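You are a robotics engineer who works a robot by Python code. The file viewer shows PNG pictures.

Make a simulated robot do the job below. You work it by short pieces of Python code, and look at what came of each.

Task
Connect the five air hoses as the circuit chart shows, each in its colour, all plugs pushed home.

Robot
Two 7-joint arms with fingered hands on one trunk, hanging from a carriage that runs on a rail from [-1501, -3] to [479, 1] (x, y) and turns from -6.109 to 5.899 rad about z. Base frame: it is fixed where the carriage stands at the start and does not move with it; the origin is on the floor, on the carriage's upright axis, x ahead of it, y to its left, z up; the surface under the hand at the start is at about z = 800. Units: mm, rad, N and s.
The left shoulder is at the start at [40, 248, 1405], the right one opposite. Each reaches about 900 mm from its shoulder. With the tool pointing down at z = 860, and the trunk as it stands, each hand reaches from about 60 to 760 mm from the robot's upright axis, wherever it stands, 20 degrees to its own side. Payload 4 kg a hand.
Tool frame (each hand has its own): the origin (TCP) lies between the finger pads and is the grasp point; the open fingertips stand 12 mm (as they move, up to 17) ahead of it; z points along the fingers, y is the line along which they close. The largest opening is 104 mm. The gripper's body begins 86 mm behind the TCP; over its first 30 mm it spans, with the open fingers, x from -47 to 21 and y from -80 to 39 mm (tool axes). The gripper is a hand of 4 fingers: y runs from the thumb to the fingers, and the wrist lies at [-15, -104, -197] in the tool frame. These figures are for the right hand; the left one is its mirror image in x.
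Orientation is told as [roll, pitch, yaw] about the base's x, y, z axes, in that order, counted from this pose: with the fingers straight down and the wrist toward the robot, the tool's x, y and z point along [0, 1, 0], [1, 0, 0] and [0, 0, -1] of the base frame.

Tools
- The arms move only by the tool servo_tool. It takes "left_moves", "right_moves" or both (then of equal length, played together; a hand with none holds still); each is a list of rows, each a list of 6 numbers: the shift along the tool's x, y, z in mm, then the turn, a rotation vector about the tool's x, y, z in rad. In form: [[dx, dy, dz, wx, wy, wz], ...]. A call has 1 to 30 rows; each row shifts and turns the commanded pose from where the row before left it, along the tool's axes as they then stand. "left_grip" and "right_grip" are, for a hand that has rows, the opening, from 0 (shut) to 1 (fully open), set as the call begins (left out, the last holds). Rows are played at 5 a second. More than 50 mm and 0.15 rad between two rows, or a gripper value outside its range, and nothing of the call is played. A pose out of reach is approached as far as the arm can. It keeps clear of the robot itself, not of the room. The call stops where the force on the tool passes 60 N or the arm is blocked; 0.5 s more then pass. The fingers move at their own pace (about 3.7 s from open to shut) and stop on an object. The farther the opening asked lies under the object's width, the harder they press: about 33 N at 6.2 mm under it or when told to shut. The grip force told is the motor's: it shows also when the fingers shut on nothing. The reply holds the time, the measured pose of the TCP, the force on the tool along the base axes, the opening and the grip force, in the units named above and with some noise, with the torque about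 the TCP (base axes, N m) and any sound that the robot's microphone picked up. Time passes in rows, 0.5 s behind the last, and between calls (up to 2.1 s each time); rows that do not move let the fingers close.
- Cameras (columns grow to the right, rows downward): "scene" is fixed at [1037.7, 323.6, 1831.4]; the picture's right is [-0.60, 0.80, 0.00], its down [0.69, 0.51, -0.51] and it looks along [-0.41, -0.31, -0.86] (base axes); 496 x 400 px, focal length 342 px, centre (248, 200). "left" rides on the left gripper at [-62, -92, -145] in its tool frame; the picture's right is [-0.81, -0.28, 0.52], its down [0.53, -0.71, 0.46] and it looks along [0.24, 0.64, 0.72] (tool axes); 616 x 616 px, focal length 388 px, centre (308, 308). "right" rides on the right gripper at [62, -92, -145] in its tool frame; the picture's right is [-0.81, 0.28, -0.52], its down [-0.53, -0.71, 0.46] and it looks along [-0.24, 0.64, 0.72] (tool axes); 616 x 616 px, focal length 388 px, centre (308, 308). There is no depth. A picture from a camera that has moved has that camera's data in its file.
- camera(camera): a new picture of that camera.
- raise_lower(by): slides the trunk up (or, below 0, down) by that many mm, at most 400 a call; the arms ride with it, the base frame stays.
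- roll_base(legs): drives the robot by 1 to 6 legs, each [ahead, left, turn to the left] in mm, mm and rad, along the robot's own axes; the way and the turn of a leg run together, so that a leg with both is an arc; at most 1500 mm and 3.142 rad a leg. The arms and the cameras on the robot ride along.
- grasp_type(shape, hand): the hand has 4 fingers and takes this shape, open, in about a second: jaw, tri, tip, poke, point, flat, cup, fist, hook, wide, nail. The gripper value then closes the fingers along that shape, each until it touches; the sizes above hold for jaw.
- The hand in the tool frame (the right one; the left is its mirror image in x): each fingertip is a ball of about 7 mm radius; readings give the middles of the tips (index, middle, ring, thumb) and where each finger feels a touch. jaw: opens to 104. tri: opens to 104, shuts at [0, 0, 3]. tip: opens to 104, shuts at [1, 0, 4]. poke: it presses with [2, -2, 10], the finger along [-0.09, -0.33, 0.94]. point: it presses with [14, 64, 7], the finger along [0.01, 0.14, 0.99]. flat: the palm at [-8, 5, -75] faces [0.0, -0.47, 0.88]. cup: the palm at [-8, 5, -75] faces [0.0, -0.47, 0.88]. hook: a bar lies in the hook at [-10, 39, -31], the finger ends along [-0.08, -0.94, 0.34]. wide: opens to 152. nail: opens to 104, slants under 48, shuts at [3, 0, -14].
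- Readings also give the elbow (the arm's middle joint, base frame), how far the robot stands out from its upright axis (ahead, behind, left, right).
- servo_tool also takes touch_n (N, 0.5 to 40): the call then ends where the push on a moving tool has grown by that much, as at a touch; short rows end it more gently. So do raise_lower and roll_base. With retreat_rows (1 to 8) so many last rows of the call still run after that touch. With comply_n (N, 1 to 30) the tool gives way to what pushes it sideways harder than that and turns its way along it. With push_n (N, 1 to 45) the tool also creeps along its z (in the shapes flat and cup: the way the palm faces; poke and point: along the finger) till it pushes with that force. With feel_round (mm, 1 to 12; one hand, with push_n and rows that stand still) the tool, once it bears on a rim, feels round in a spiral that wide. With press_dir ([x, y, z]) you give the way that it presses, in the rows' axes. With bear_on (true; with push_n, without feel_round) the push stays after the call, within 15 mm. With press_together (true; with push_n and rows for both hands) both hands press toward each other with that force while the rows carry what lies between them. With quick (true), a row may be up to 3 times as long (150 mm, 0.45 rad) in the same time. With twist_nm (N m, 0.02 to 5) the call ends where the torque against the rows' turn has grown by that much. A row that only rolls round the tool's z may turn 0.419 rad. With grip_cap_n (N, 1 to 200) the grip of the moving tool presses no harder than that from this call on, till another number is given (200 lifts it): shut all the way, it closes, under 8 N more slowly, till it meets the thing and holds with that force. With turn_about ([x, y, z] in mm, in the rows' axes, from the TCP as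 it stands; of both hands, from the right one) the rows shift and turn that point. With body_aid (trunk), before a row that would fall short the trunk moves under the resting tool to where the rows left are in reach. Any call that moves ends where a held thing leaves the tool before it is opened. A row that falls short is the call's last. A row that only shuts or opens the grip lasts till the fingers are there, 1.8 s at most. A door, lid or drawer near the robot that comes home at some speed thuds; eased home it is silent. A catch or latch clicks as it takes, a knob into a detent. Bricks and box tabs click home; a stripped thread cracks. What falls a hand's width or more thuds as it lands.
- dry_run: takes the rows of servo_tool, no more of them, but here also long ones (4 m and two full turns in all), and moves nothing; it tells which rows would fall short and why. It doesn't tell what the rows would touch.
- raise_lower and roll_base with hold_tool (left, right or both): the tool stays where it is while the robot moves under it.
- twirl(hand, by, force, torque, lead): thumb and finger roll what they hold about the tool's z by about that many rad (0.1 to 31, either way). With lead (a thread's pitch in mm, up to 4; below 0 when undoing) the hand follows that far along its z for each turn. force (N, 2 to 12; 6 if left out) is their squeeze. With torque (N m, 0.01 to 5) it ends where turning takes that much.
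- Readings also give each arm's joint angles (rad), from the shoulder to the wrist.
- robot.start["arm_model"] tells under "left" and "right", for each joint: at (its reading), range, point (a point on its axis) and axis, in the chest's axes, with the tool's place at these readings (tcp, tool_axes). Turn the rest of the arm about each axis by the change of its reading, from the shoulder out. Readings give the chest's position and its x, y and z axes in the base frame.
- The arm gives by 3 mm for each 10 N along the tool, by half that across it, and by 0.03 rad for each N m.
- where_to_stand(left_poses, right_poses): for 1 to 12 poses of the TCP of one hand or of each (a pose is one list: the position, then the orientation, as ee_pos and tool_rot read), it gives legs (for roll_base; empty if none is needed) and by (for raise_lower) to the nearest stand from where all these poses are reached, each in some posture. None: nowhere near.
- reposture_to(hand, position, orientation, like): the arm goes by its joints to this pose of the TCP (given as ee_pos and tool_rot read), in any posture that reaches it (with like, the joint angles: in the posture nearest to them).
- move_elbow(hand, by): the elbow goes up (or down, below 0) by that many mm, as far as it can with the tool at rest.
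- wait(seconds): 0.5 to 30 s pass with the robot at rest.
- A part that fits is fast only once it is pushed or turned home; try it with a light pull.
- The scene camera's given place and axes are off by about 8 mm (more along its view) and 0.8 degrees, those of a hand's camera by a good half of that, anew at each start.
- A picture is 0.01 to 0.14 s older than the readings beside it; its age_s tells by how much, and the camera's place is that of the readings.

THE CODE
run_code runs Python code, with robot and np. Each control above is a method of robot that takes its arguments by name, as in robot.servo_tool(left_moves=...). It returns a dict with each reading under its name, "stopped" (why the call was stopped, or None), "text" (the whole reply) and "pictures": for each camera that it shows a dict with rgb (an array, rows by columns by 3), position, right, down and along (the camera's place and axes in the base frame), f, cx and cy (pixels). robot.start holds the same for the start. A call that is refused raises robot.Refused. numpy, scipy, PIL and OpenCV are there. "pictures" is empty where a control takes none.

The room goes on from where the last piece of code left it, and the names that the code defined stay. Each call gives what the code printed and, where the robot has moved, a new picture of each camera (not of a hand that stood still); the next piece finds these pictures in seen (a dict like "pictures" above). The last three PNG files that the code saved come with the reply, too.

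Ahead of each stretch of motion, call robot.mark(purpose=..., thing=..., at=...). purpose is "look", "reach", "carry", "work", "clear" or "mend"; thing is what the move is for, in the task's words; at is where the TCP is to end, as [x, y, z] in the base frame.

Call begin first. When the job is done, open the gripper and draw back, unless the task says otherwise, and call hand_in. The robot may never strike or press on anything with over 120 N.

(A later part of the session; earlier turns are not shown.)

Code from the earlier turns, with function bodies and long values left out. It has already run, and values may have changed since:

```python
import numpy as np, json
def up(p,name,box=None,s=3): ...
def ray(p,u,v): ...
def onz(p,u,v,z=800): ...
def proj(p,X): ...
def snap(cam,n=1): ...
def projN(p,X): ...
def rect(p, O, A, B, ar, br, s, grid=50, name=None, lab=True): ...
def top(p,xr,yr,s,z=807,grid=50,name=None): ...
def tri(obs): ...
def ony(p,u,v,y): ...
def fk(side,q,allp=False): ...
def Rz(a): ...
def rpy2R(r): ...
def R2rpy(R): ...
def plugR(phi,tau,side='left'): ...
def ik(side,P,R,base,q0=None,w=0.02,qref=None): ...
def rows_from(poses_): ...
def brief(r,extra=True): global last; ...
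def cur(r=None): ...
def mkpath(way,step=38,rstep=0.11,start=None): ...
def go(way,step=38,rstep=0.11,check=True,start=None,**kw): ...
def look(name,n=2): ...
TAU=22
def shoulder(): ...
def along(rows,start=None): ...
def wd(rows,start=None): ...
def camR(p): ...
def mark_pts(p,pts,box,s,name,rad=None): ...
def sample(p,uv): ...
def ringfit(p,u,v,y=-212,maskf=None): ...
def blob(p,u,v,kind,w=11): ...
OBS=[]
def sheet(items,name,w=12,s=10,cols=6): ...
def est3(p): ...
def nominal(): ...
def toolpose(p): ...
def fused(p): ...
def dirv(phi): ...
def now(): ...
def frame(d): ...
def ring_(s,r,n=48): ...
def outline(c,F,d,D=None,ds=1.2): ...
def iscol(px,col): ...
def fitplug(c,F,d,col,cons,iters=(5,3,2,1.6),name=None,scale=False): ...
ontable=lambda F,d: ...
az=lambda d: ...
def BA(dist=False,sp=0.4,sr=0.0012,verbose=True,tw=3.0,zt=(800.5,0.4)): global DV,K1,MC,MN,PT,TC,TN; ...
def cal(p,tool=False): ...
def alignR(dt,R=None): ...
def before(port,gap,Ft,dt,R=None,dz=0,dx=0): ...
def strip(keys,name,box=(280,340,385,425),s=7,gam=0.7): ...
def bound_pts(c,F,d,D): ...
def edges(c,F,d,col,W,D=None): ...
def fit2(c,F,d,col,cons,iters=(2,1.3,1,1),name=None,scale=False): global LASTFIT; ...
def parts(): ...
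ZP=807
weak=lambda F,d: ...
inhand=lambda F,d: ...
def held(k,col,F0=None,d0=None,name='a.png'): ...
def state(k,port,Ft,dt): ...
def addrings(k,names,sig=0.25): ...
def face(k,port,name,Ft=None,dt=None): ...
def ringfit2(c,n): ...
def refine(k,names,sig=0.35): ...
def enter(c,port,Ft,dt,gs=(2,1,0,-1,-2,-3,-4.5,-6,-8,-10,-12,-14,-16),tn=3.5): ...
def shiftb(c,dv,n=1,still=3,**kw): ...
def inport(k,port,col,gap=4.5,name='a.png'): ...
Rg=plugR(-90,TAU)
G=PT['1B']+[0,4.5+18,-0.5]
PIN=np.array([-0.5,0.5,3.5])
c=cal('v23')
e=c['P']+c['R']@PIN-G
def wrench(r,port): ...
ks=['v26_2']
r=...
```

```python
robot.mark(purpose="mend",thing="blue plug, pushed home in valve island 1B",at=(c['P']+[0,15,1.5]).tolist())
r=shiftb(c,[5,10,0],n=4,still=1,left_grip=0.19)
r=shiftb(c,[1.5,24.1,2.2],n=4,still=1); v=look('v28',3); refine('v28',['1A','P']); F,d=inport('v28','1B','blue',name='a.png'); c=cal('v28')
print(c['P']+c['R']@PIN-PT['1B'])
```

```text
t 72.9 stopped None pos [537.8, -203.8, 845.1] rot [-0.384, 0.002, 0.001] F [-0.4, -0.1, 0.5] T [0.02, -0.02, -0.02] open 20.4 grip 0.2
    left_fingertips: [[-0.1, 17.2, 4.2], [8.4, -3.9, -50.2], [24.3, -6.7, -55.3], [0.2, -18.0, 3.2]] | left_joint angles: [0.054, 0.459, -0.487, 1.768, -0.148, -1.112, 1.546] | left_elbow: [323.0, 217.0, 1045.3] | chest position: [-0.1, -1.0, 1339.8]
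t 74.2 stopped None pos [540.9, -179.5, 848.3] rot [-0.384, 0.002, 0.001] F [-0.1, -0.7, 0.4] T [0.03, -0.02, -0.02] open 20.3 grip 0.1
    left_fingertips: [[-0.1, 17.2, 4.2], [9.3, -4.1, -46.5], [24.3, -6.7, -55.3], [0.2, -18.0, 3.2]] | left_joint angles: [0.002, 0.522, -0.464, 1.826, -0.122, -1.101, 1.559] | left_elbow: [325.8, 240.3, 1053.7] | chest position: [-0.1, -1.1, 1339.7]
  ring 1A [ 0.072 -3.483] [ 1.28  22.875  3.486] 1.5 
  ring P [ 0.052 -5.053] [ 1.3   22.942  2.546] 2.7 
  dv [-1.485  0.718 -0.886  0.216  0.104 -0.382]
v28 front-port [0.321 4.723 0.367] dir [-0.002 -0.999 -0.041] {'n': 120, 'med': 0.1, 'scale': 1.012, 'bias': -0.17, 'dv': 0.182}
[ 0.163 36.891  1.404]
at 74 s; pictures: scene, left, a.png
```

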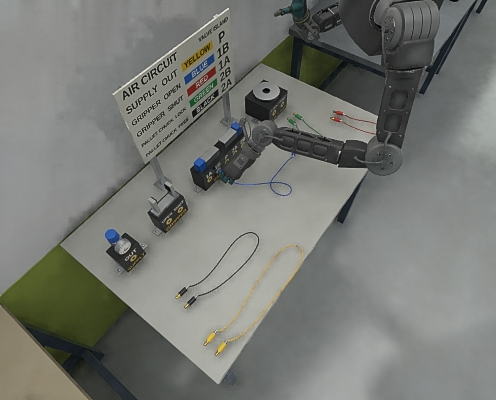

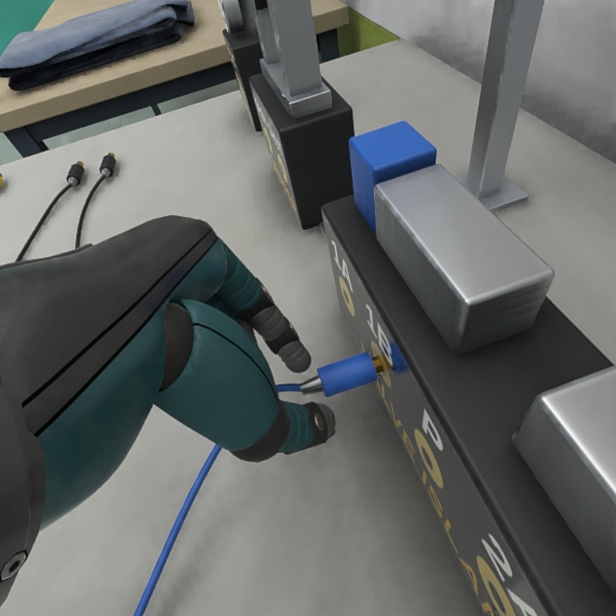

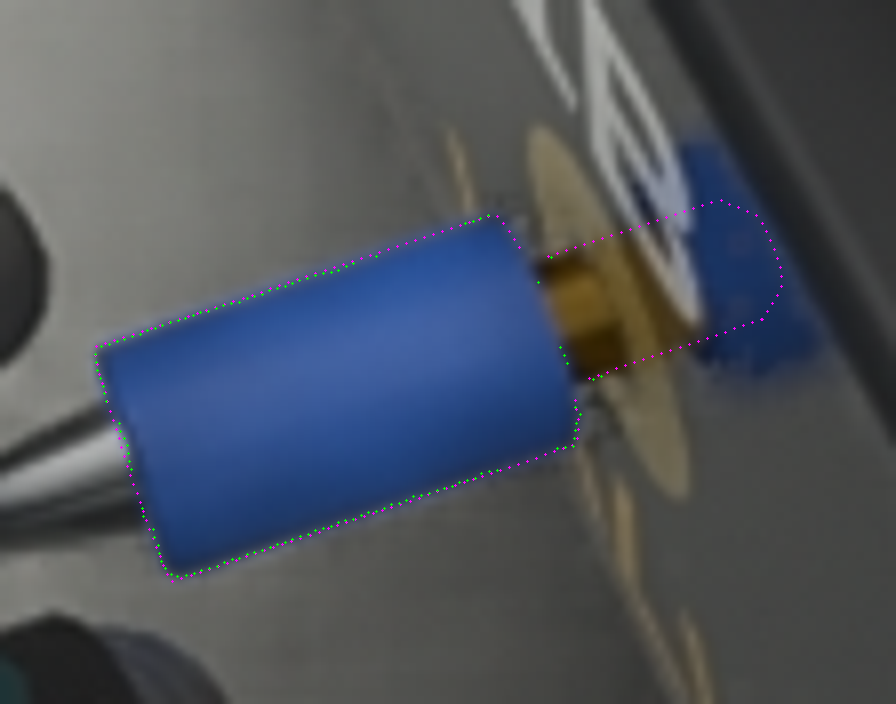

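```python
robot.mark(purpose="work",thing="blue plug, pushed home in valve island 1B",at=(c['P']+[0,-6,0]).tolist())
r=brief(robot.servo_tool(left_moves=[[0]*6]*4,left_grip=0)); v=look('v29',2); ks=['v29']
for j,dv in enumerate(([-0.5,-9,0],[-1.5,-7,0])):
    r=shiftb(c,dv,n=5,touch_n=25); k=f'v30_{j}'; v=look(k,2); ks.append(k); Fm,M=wrench(r,'1B')
    tips=np.array(r['left_fingertips'])
    if r['stopped'] or tips[3,0]-tips[0,0]>6: break
strip(ks[-4:],'a.png',box=(290,335,395,420))
```

```text
t 76.3 stopped None pos [538.6, -179.5, 849.0] rot [-0.384, 0.003, 0.001] F [-0.5, 1.7, -0.2] T [0.0, 0.0, 0.04] open 1.7 grip 25.5
    left_mean force: [-0.63, 0.62, 0.24] | left_fingertips: [[-1.0, 8.8, 4.5], [8.8, -2.7, -56.9], [24.6, -5.7, -65.0], [0.0, -6.8, 3.0]] | left_touch: [[-1.4, 4.6, 4.3], -, -, [-1.4, -3.3, 2.8]] | left_joint angles: [0.0, 0.522, -0.466, 1.827, -0.122, -1.101, 1.559] | left_elbow: [325.8, 240.3, 1053.7] | chest position: [-0.3, -0.8, 1339.7]
t 78.1 stopped None pos [540.6, -181.4, 848.2] rot [-0.375, 0.002, 0.009] F [-0.7, 12.9, 1.2] T [0.06, -0.03, 0.12] open 1.8 grip 32.8
    left_mean force: [-1.73, 12.21, 0.32] | left_fingertips: [[-1.0, 8.8, 4.5], [9.3, -2.2, -59.8], [24.8, -3.6, -66.0], [2.3, -6.1, 2.1]] | left_touch: [[-0.3, 4.5, 4.1], -, -, [0.2, -1.8, 3.0]] | left_joint angles: [0.017, 0.506, -0.471, 1.812, -0.131, -1.115, 1.555] | left_elbow: [324.6, 233.9, 1051.6] | chest position: [0.5, 2.2, 1340.1]
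    F [-1.73 12.21  0.32] M about hole [ 0.011 -0.039  0.206]
t 79.9 stopped None pos [538.6, -181.9, 845.4] rot [-0.369, 0.003, 0.011] F [-1.0, 20.7, 1.8] T [0.07, -0.02, 0.2] open 2.2 grip 33.4
    left_mean force: [-1.02, 20.26, 2.05] | left_fingertips: [[-0.9, 9.6, 3.7], [9.3, -2.2, -59.8], [24.8, -3.6, -66.0], [3.6, -6.2, 1.6]] | left_touch: [[-2.0, 5.0, 4.0], -, -, [2.5, -1.5, 2.0]] | left_joint angles: [0.026, 0.492, -0.476, 1.803, -0.14, -1.129, 1.553] | left_elbow: [321.0, 230.6, 1045.6] | chest position: [-0.2, 2.3, 1340.9]
    F [-1.02 20.26  2.05] M about hole [ 0.106 -0.021  0.226]
at 80 s; pictures: scene, right, left, a.png
```

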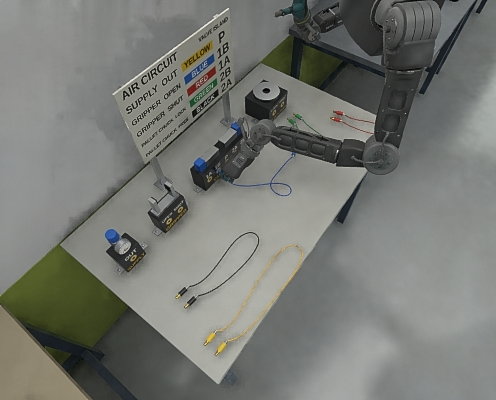

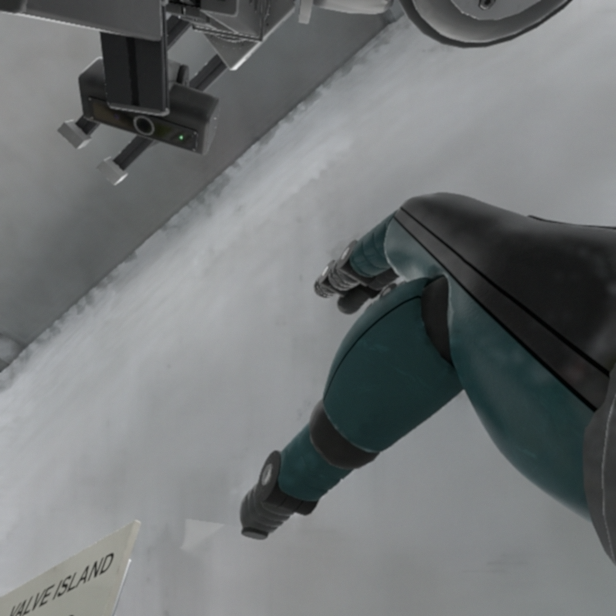

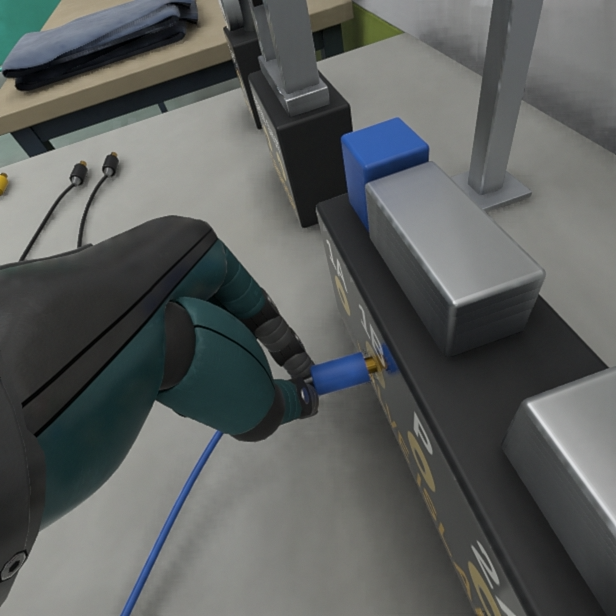

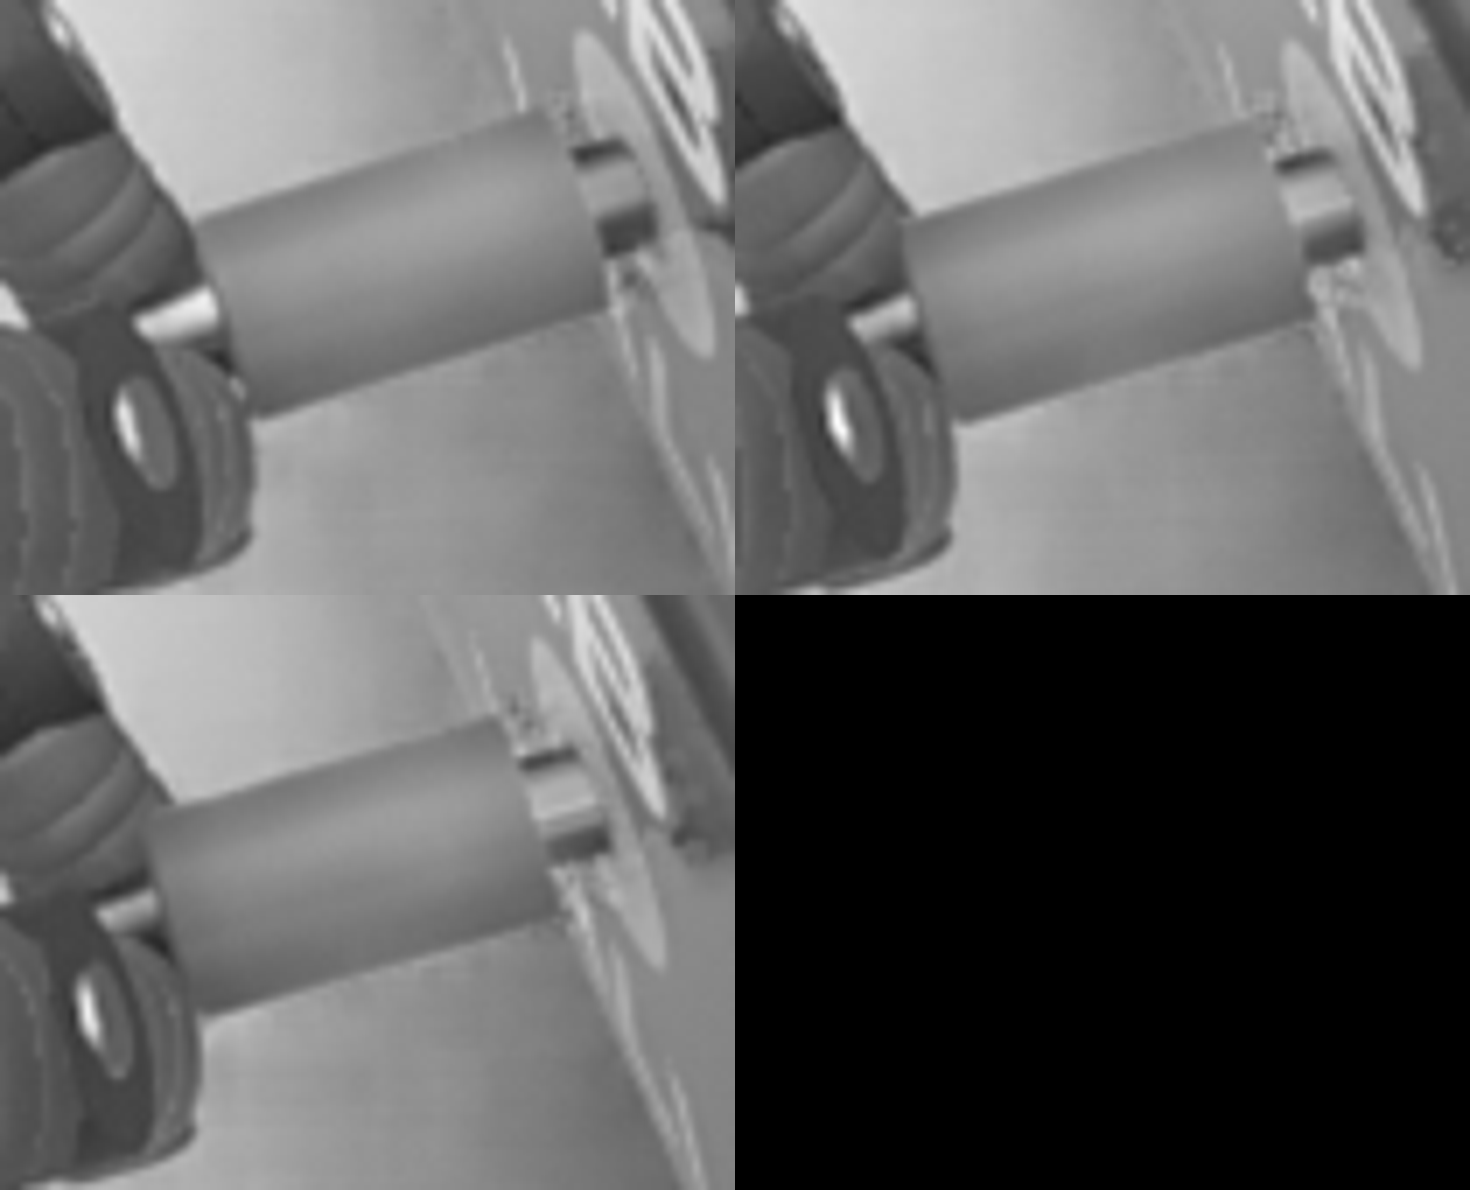

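```python
for j in range(3):
    dv=[np.clip(-18*M[2],-4,4),-3 if Fm[1]<29 else 0,np.clip(10*M[0],-1,1)]
    r=shiftb(c,dv,n=3,touch_n=20); k=f'v31_{j}'; v=look(k,2); ks.append(k); Fm,M=wrench(r,'1B')
    tips=np.array(r['left_fingertips'])
    if r['stopped'] or tips[3,0]-tips[0,0]>7.5 or r['left_ee_pos'][1]<-187: break
strip(ks[-4:],'a.png',box=(290,335,395,420))
```

```text
t 81.3 stopped None pos [537.0, -183.4, 845.9] rot [-0.36, -0.004, 0.014] F [1.1, 23.3, 0.0] T [0.06, 0.0, 0.3] open 3.0 grip 33.3
    left_mean force: [0.44, 23.51, 0.46] | left_fingertips: [[-0.9, 11.9, 4.2], [9.3, -2.2, -59.8], [24.8, -3.6, -66.0], [3.8, -2.8, 1.6]] | left_touch: [[-1.4, 8.4, 3.3], -, -, [3.4, 0.9, 1.4]] | left_joint angles: [0.026, 0.485, -0.482, 1.805, -0.155, -1.136, 1.557] | left_elbow: [322.6, 229.4, 1046.8] | chest position: [-0.1, 2.8, 1340.9]
    F [ 0.44 23.51  0.46] M about hole [0.011 0.002 0.228]
t 82.7 stopped None pos [535.1, -184.4, 845.2] rot [-0.359, -0.004, 0.016] F [1.2, 26.1, -0.1] T [0.1, -0.07, 0.44] open 3.7 grip 32.8
    left_mean force: [2.1, 26.05, 0.22] | left_fingertips: [[0.0, 13.8, 4.1], [9.3, -2.2, -59.8], [24.8, -3.6, -66.0], [4.2, -1.7, -0.5]] | left_touch: [[-1.8, 10.8, 4.6], -, -, [2.8, 3.8, 0.8]] | left_joint angles: [0.024, 0.476, -0.485, 1.805, -0.169, -1.143, 1.562] | left_elbow: [318.2, 226.7, 1046.4] | chest position: [0.5, 3.2, 1339.5]
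    F [ 2.1  26.05  0.22] M about hole [ 0.053 -0.065  0.25 ]
t 84.1 stopped None pos [530.3, -188.2, 847.0] rot [-0.36, -0.005, 0.019] F [3.8, 23.8, -1.2] T [0.1, -0.01, 0.49] open 3.5 grip 33.1
    left_mean force: [3.35, 24.07, -1.16] | left_fingertips: [[-0.3, 14.8, 5.5], [9.3, -2.2, -59.8], [24.8, -3.6, -66.0], [3.0, 1.3, -0.1]] | left_touch: [[-2.4, 13.1, 4.9], -, -, [1.5, 4.9, 1.6]] | left_joint angles: [0.026, 0.466, -0.49, 1.808, -0.178, -1.152, 1.564] | left_elbow: [315.8, 226.1, 1043.2] | chest position: [0.6, 2.9, 1339.5] | heard: snap
    F [ 3.35 24.07 -1.16] M about hole [-0.034 -0.007  0.158]
at 84 s; pictures: scene, left, a.png
```

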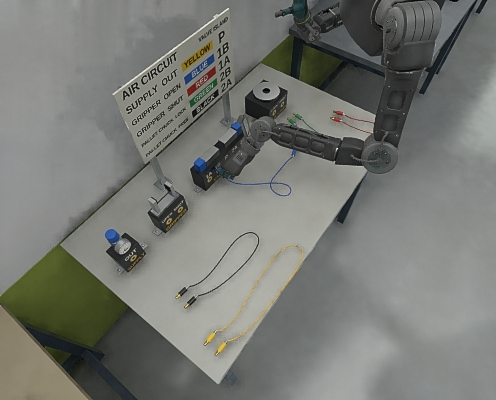

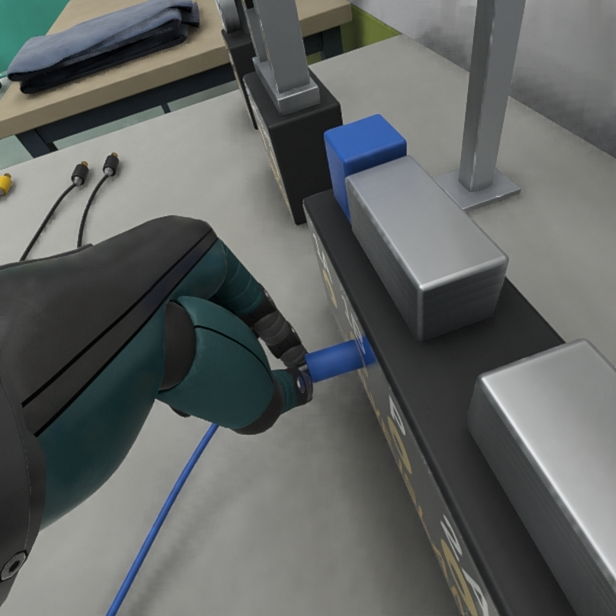

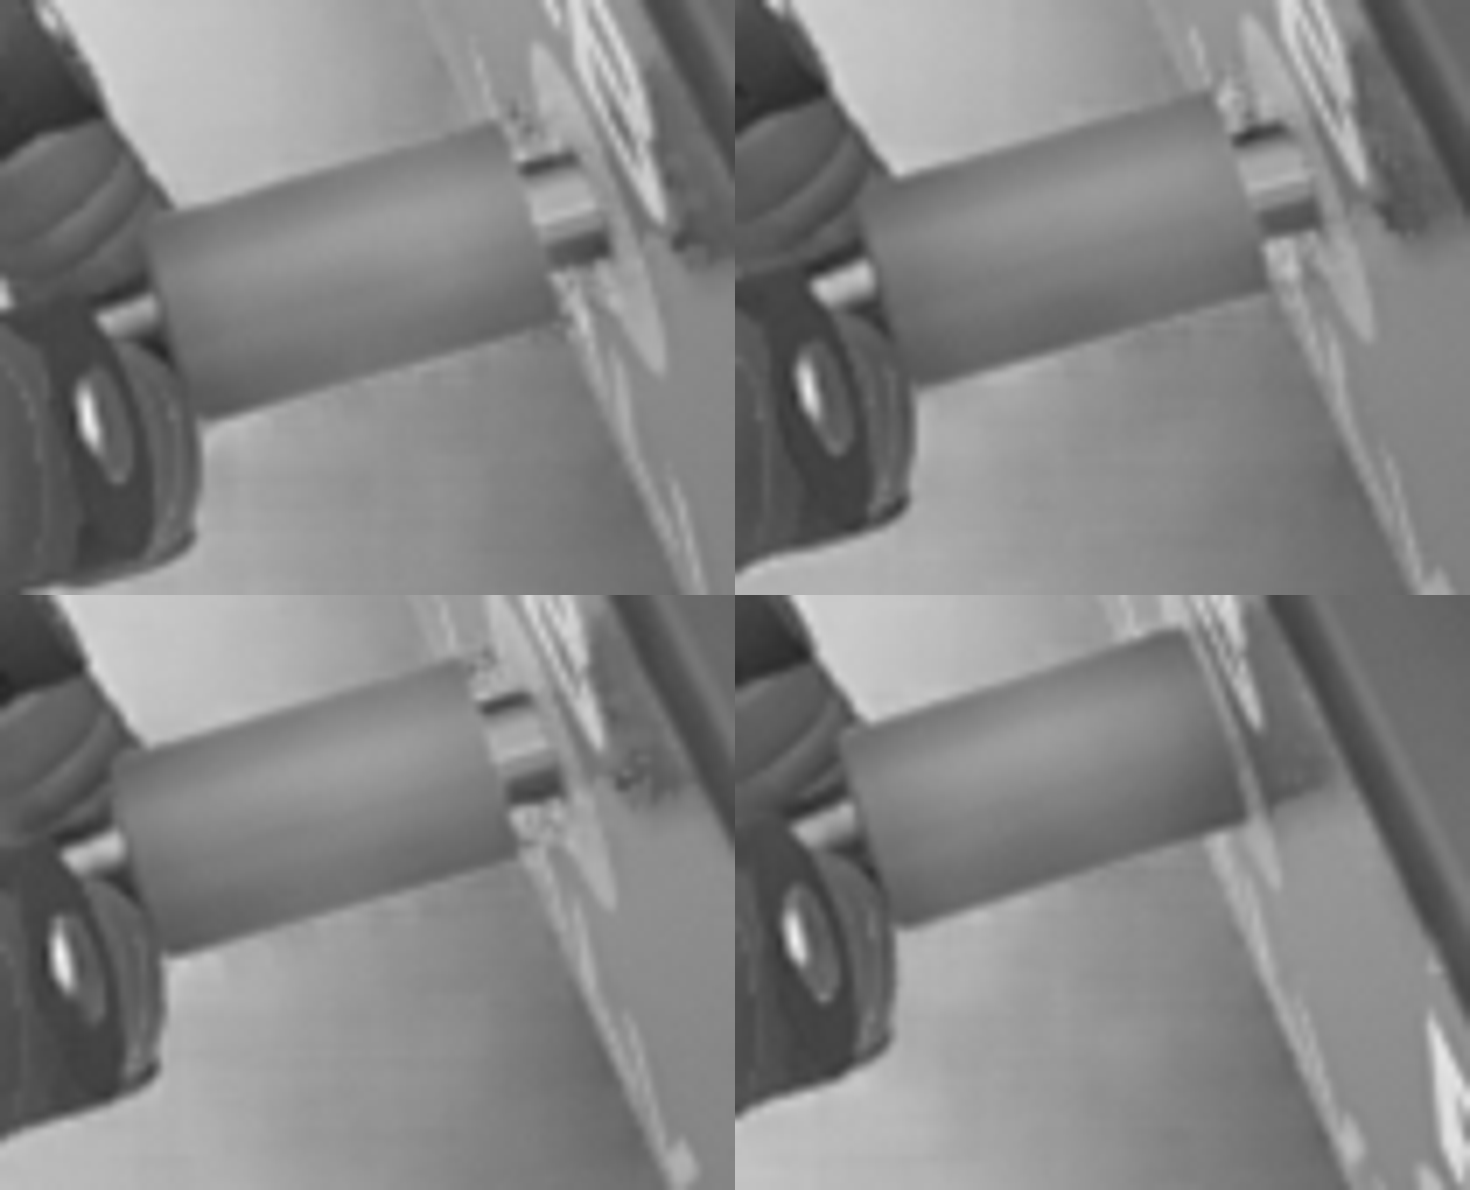

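```python
robot.mark(purpose="work",thing="blue plug in valve island 1B, light pull",at=(c['P']+[0,-3,0]).tolist())
r=shiftb(c,[14,25.5,-2.5],n=7); v=look('v32',2); Fm,M=wrench(r,'1B')
up(v,'a.png',(280,325,400,425),8)
S5=snap('scene',4); top(S5,(50,650),(-220,200),2.2,name='b.png')
```

```text
t 86.2 stopped None pos [534.5, -182.7, 844.5] rot [-0.387, 0.003, -0.008] F [-6.8, -5.9, -0.4] T [0.06, 0.04, -0.06] open 3.5 grip 33.5
    left_mean force: [-6.96, -5.37, 0.13] | left_fingertips: [[-1.5, 13.0, 4.0], [9.3, -2.2, -59.8], [24.8, -3.6, -66.0], [0.2, -0.2, 1.8]] | left_touch: [[-2.1, 10.5, 2.2], -, -, [-1.0, 3.7, -0.1]] | left_joint angles: [0.003, 0.52, -0.475, 1.82, -0.126, -1.093, 1.562] | left_elbow: [325.1, 241.5, 1048.9] | chest position: [-0.8, 0.2, 1339.2]
    F [-6.96 -5.37  0.13] M about hole [0.073 0.031 0.243]
at 86 s; pictures: scene, right, left, a.png, b.png
```

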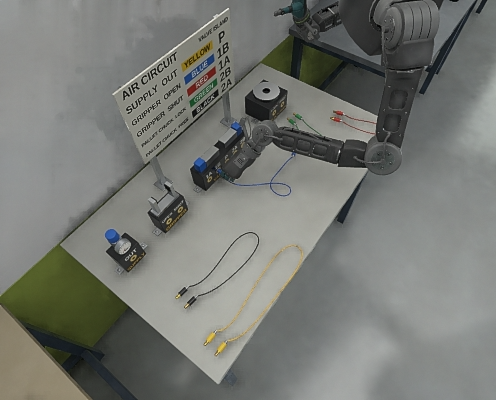

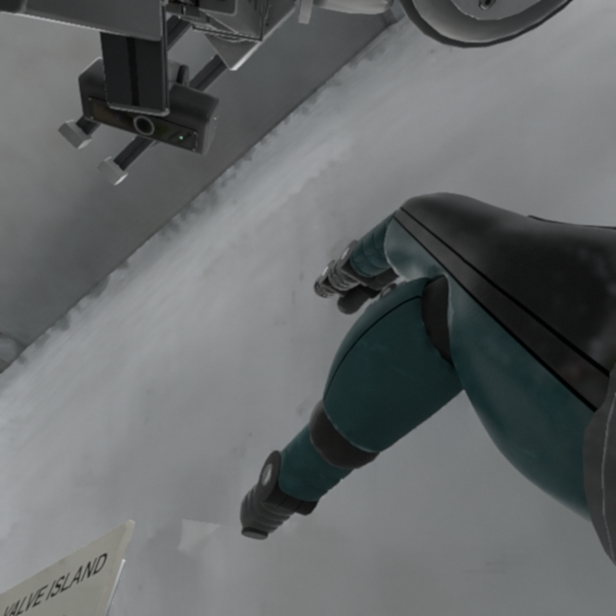

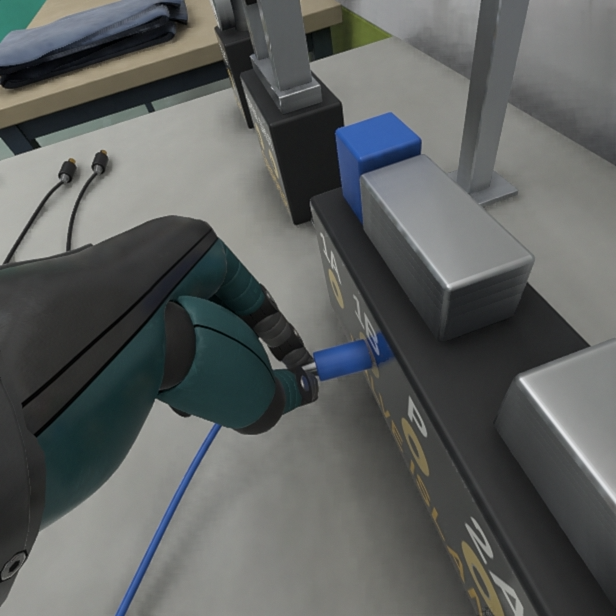

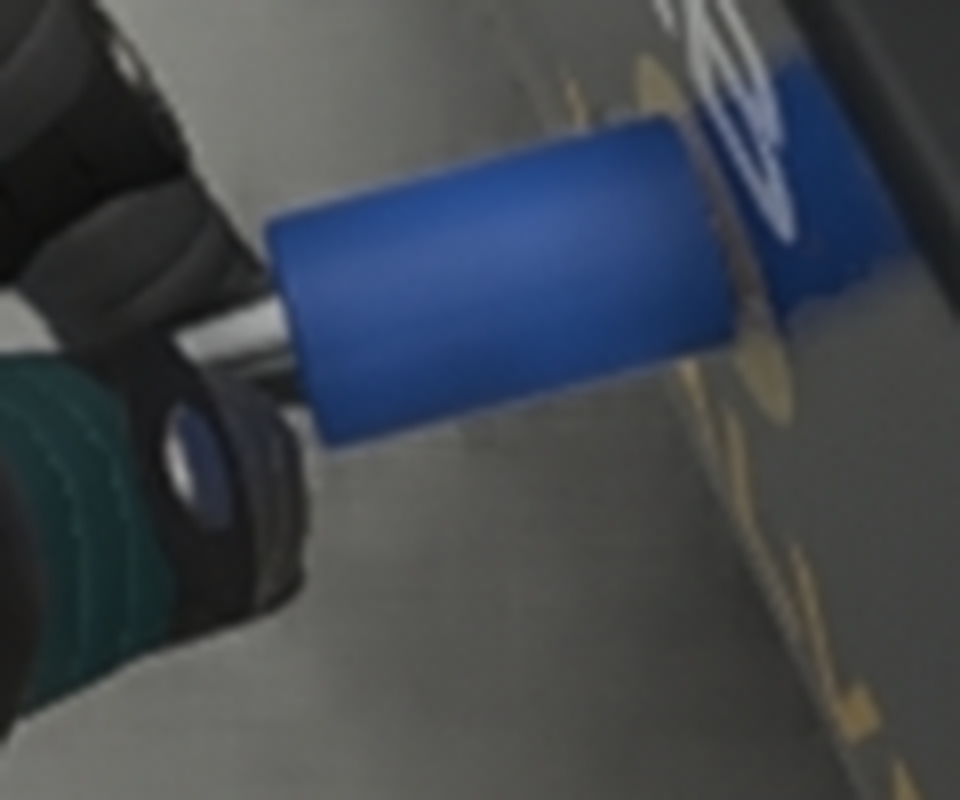

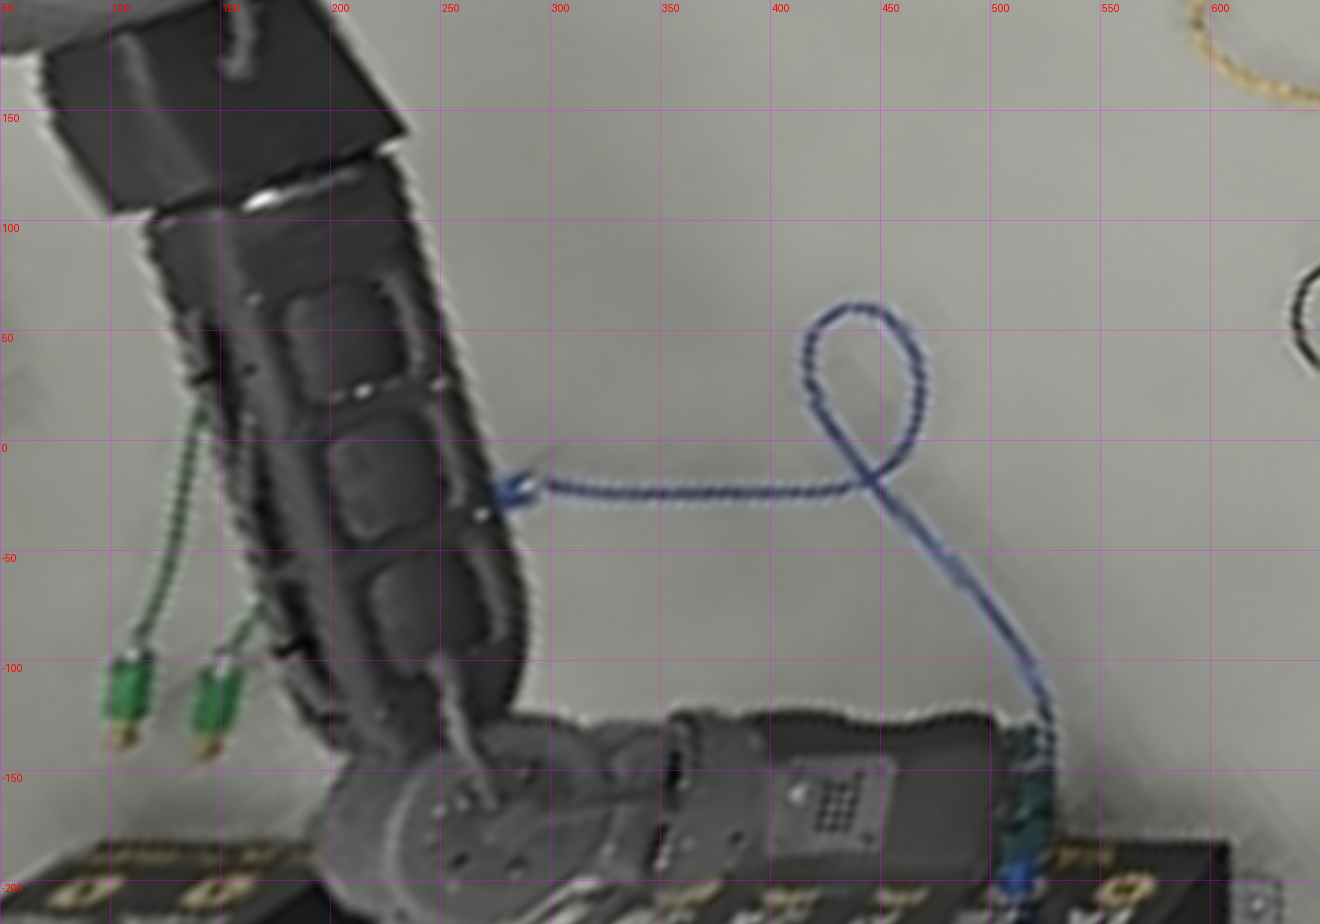

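```python
robot.mark(purpose="clear",thing="blue plug in valve island 1B",at=(c['P']+[-3,8,28]).tolist())
r=brief(robot.servo_tool(left_moves=[list(c['R'].T@np.array(x))+[0,0,0] for x in ([-2,-2,0],[-2,-1,0],[0,0,0],[0,0,0],[0,2,8],[0,8,16])],left_grip=0.22))
robot.mark(purpose="reach",thing="blue hose, second plug",at=[285,-52,812])
r=go([([450,-110,880],plugR(-115,TAU)),([310,-45,870],plugR(-160,TAU))],start=now()); v=look('w1',3)
c=cal('w1'); top(c,(230,340),(-100,-10),9,z=807,grid=10,name='a.png'); up(v,'b.png',None,2)
```

```text
t 87.9 stopped None pos [537.0, -173.8, 870.3] rot [-0.383, 0.0, -0.003] F [-0.6, -0.1, 0.3] T [-0.01, 0.02, 0.01] open 22.3 grip 0.1
    left_fingertips: [[-0.1, 18.3, 4.2], [7.7, -3.1, -47.8], [25.6, -7.0, -56.5], [-0.2, -20.4, 3.1]] | left_joint angles: [-0.019, 0.55, -0.443, 1.911, -0.099, -1.152, 1.543] | left_elbow: [323.0, 251.1, 1055.1] | chest position: [0.6, -0.2, 1339.5]
t 90.9 stopped None pos [308.3, -45.4, 870.8] rot [-0.385, -0.002, -1.214] F [0.5, 0.5, 0.3] T [-0.04, 0.02, -0.01] open 22.3 grip 0.0
    left_fingertips: [[-0.1, 18.3, 4.2], [7.7, -3.1, -47.8], [25.6, -7.0, -56.5], [-0.2, -20.4, 3.1]] | left_joint angles: [-0.265, 1.304, -0.752, 2.279, 0.37, -0.363, 0.899] | left_elbow: [404.7, 379.6, 1231.8] | chest position: [0.5, 0.0, 1339.9]
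at 91 s; pictures: scene, left, a.png, b.png
```

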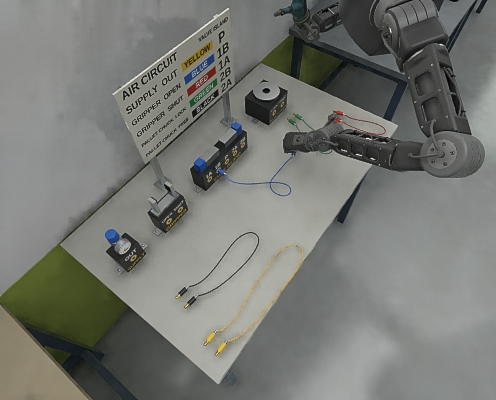

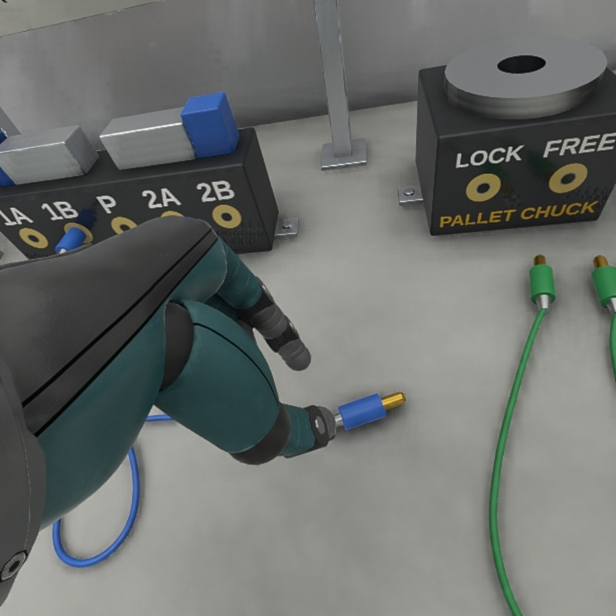

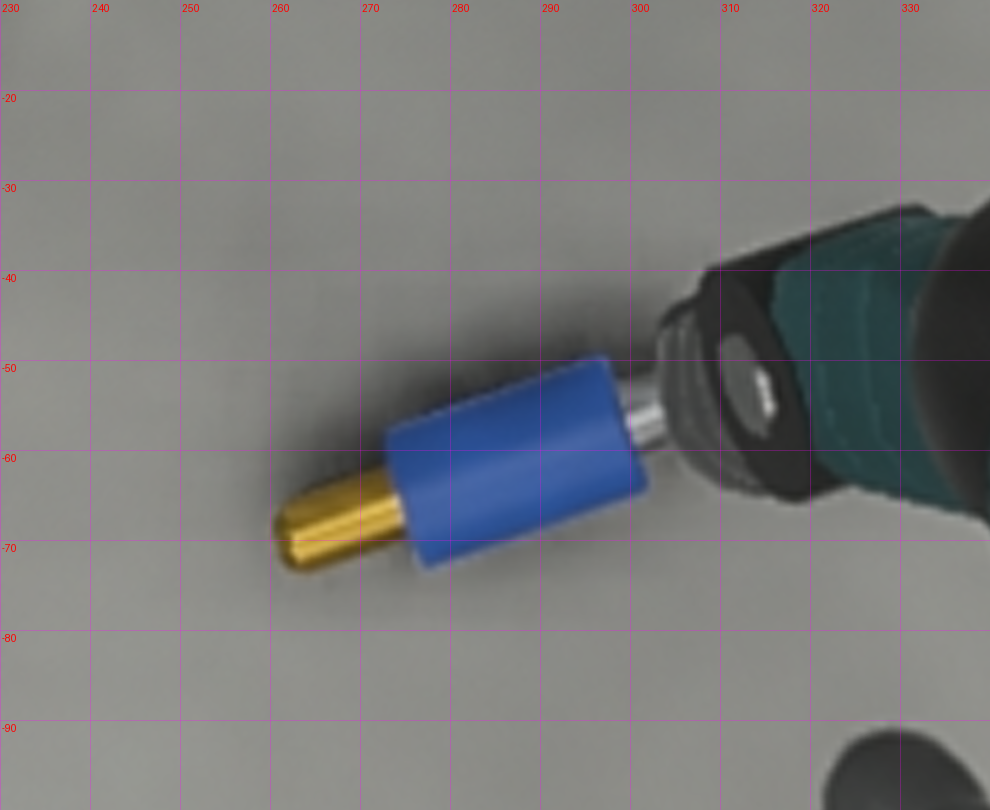

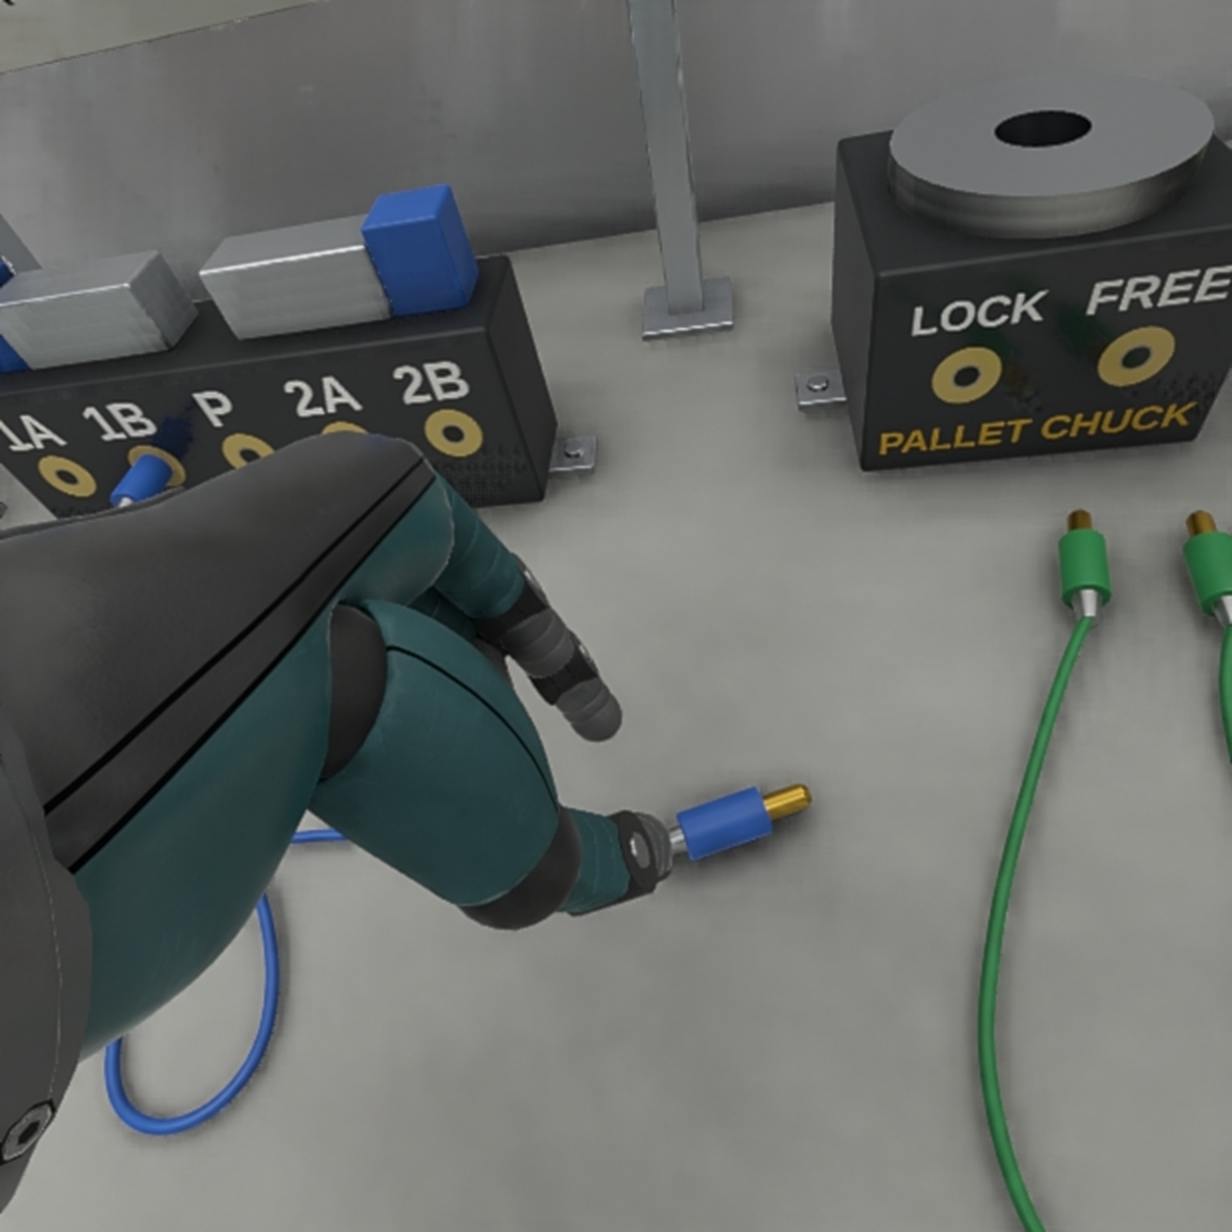

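```python
c=cal('w1'); PT['LOCK']=ony(c,483,187.5,-217.5); PT['FREE']=ony(c,568,178,-217.5)
addrings('w1',['1A','2B','LOCK','FREE'])
def addrings2(k,names,sig=0.5):
    c=cal(k)
    for n in names:
        q=ringfit2(c,n)
        if q is not None and np.linalg.norm(q[0])<5 and q[1][1]>12 and abs(q[1][0])<1.8:
            OBS[:]=[o for o in OBS if (o[0],o[1])!=(k,n)]; OBS.append((k,n,proj(c,PT[n])+q[0],sig))
for k in ('v14','v23','v28'): addrings2(k,['1A','P'])
s=BA(True,zt=(800,0.7),sp=0.6,verbose=False); s=BA(zt=(800,0.7),sp=0.6)
def ontab(k,F0,phi,col,name='a.png'):
    c=cal(k); F,d,_=fitplug(c,[F0[0],F0[1],ZP],dirv(phi),col,ontable,iters=(6,3,2)); F,d,i=fit2(c,F,d,col,ontable,scale=True,name=name); print(k,F,round(az(d),1),i); return c,F,d
ZP=807.2
c,F,d=ontab('w1',[275,-65.5],-161,'blue')
def descend(c,F,d,back=15.5):
    Rg=plugR(az(d),TAU); G=F-back*d; top_=(G+[0,0,11]-Rg@PIN,Rg)
    r=go([(G+[0,0,24]-Rg@PIN,Rg),top_],step=16,rstep=0.09,start=(c['P'],c['R']))
    return r
robot.mark(purpose="reach",thing="blue hose, second plug",at=(F-15.5*d+[0,0,4]).tolist())
PIN=np.array([-0.5,0.3,3.5])
r=descend(c,F,d); v=look('w2',2); c,F,d=ontab('w2',F,az(d),'blue',name='b.png'); print(c['R'].T@(F-15.5*d+[0,0,11]-c['P'])-PIN)
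```

```text
w1 1A[ 1.9 -3.6] 2B[ 1.  -3.8] LOCK[0.2 0.6] FREE[0.  0.6]
mount [-3.696 -1.895 -4.077  1.511  2.917  7.831  0.074 -0.668] sd [0.605 0.995 0.967 2.013 1.15  1.034 0.191 0.414] chi2 61.0 dof 126 dv rms [0.437 0.46  0.485 0.366 0.647 0.461]
mount [-4.152 -3.388 -4.995 -1.     2.692  9.138 -0.    -0.   ] sd [0.534 0.457 0.804 1.309 1.023 0.67  0.001 0.001] chi2 63.8 dof 126 dv rms [0.402 0.497 0.462 0.329 0.634 0.486]
1A [ 586.3 -218.7  844.1]; 1B [ 538.1 -218.7  844.1]; 2A [ 442.  -218.7  844. ]; 2B [ 394.  -218.7  844.1]; FREE [ 131.1 -218.8  844.1]; LOCK [ 189.2 -218.7  844.1]; OPEN [ 793.1 -218.7  844.1]; OUT [ 950.3 -218.6  844.1]; P [ 490.1 -218.7  844. ]; SHUT [ 738.8 -218.7  844.1]; b1 [240.4 -90.3 807.3]; b2 [273.4 -67.6 807.3]; gc [ 708.8 -219.8  800.4]; nt [1289.4  240.4  772.4]; sc [ 911.6 -219.4  800.6]; tc [1057.7  200.7  800.4]; vc [ 614.3 -219.9  800.2]; y1 [986.7 153.7 810.4]; y2 [984.8 112.8 810.8]
tips res [ -0.449   1.925  -0.298   0.405  -5.466 -11.349  -1.052   0.491  -0.331  -0.404]
w1 [274.475 -62.582 807.2  ] -160.4 {'n': 153, 'med': 0.1, 'scale': 0.999, 'bias': 0.18, 'dv': 0.133}
t 92.1 stopped None pos [289.2, -55.2, 819.4] rot [-0.381, 0.003, -1.234] F [-0.3, -0.5, 1.2] T [0.02, -0.04, -0.01] open 22.3 grip 0.1
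    left_fingertips: [[-0.1, 18.3, 4.2], [7.7, -3.1, -47.8], [25.6, -7.0, -56.5], [-0.2, -20.4, 3.1]] | left_joint angles: [-0.227, 1.133, -0.84, 2.149, 0.333, -0.379, 0.796] | left_elbow: [384.7, 368.9, 1180.3] | chest position: [0.5, 0.0, 1339.9]
w2 [274.519 -62.563 807.2  ] -160.4 {'n': 127, 'med': 0.08, 'scale': 0.998, 'bias': 0.2, 'dv': 0.053}
[ 0.397  1.388 -1.328]
at 92 s; pictures: scene, left, a.png, b.png
```

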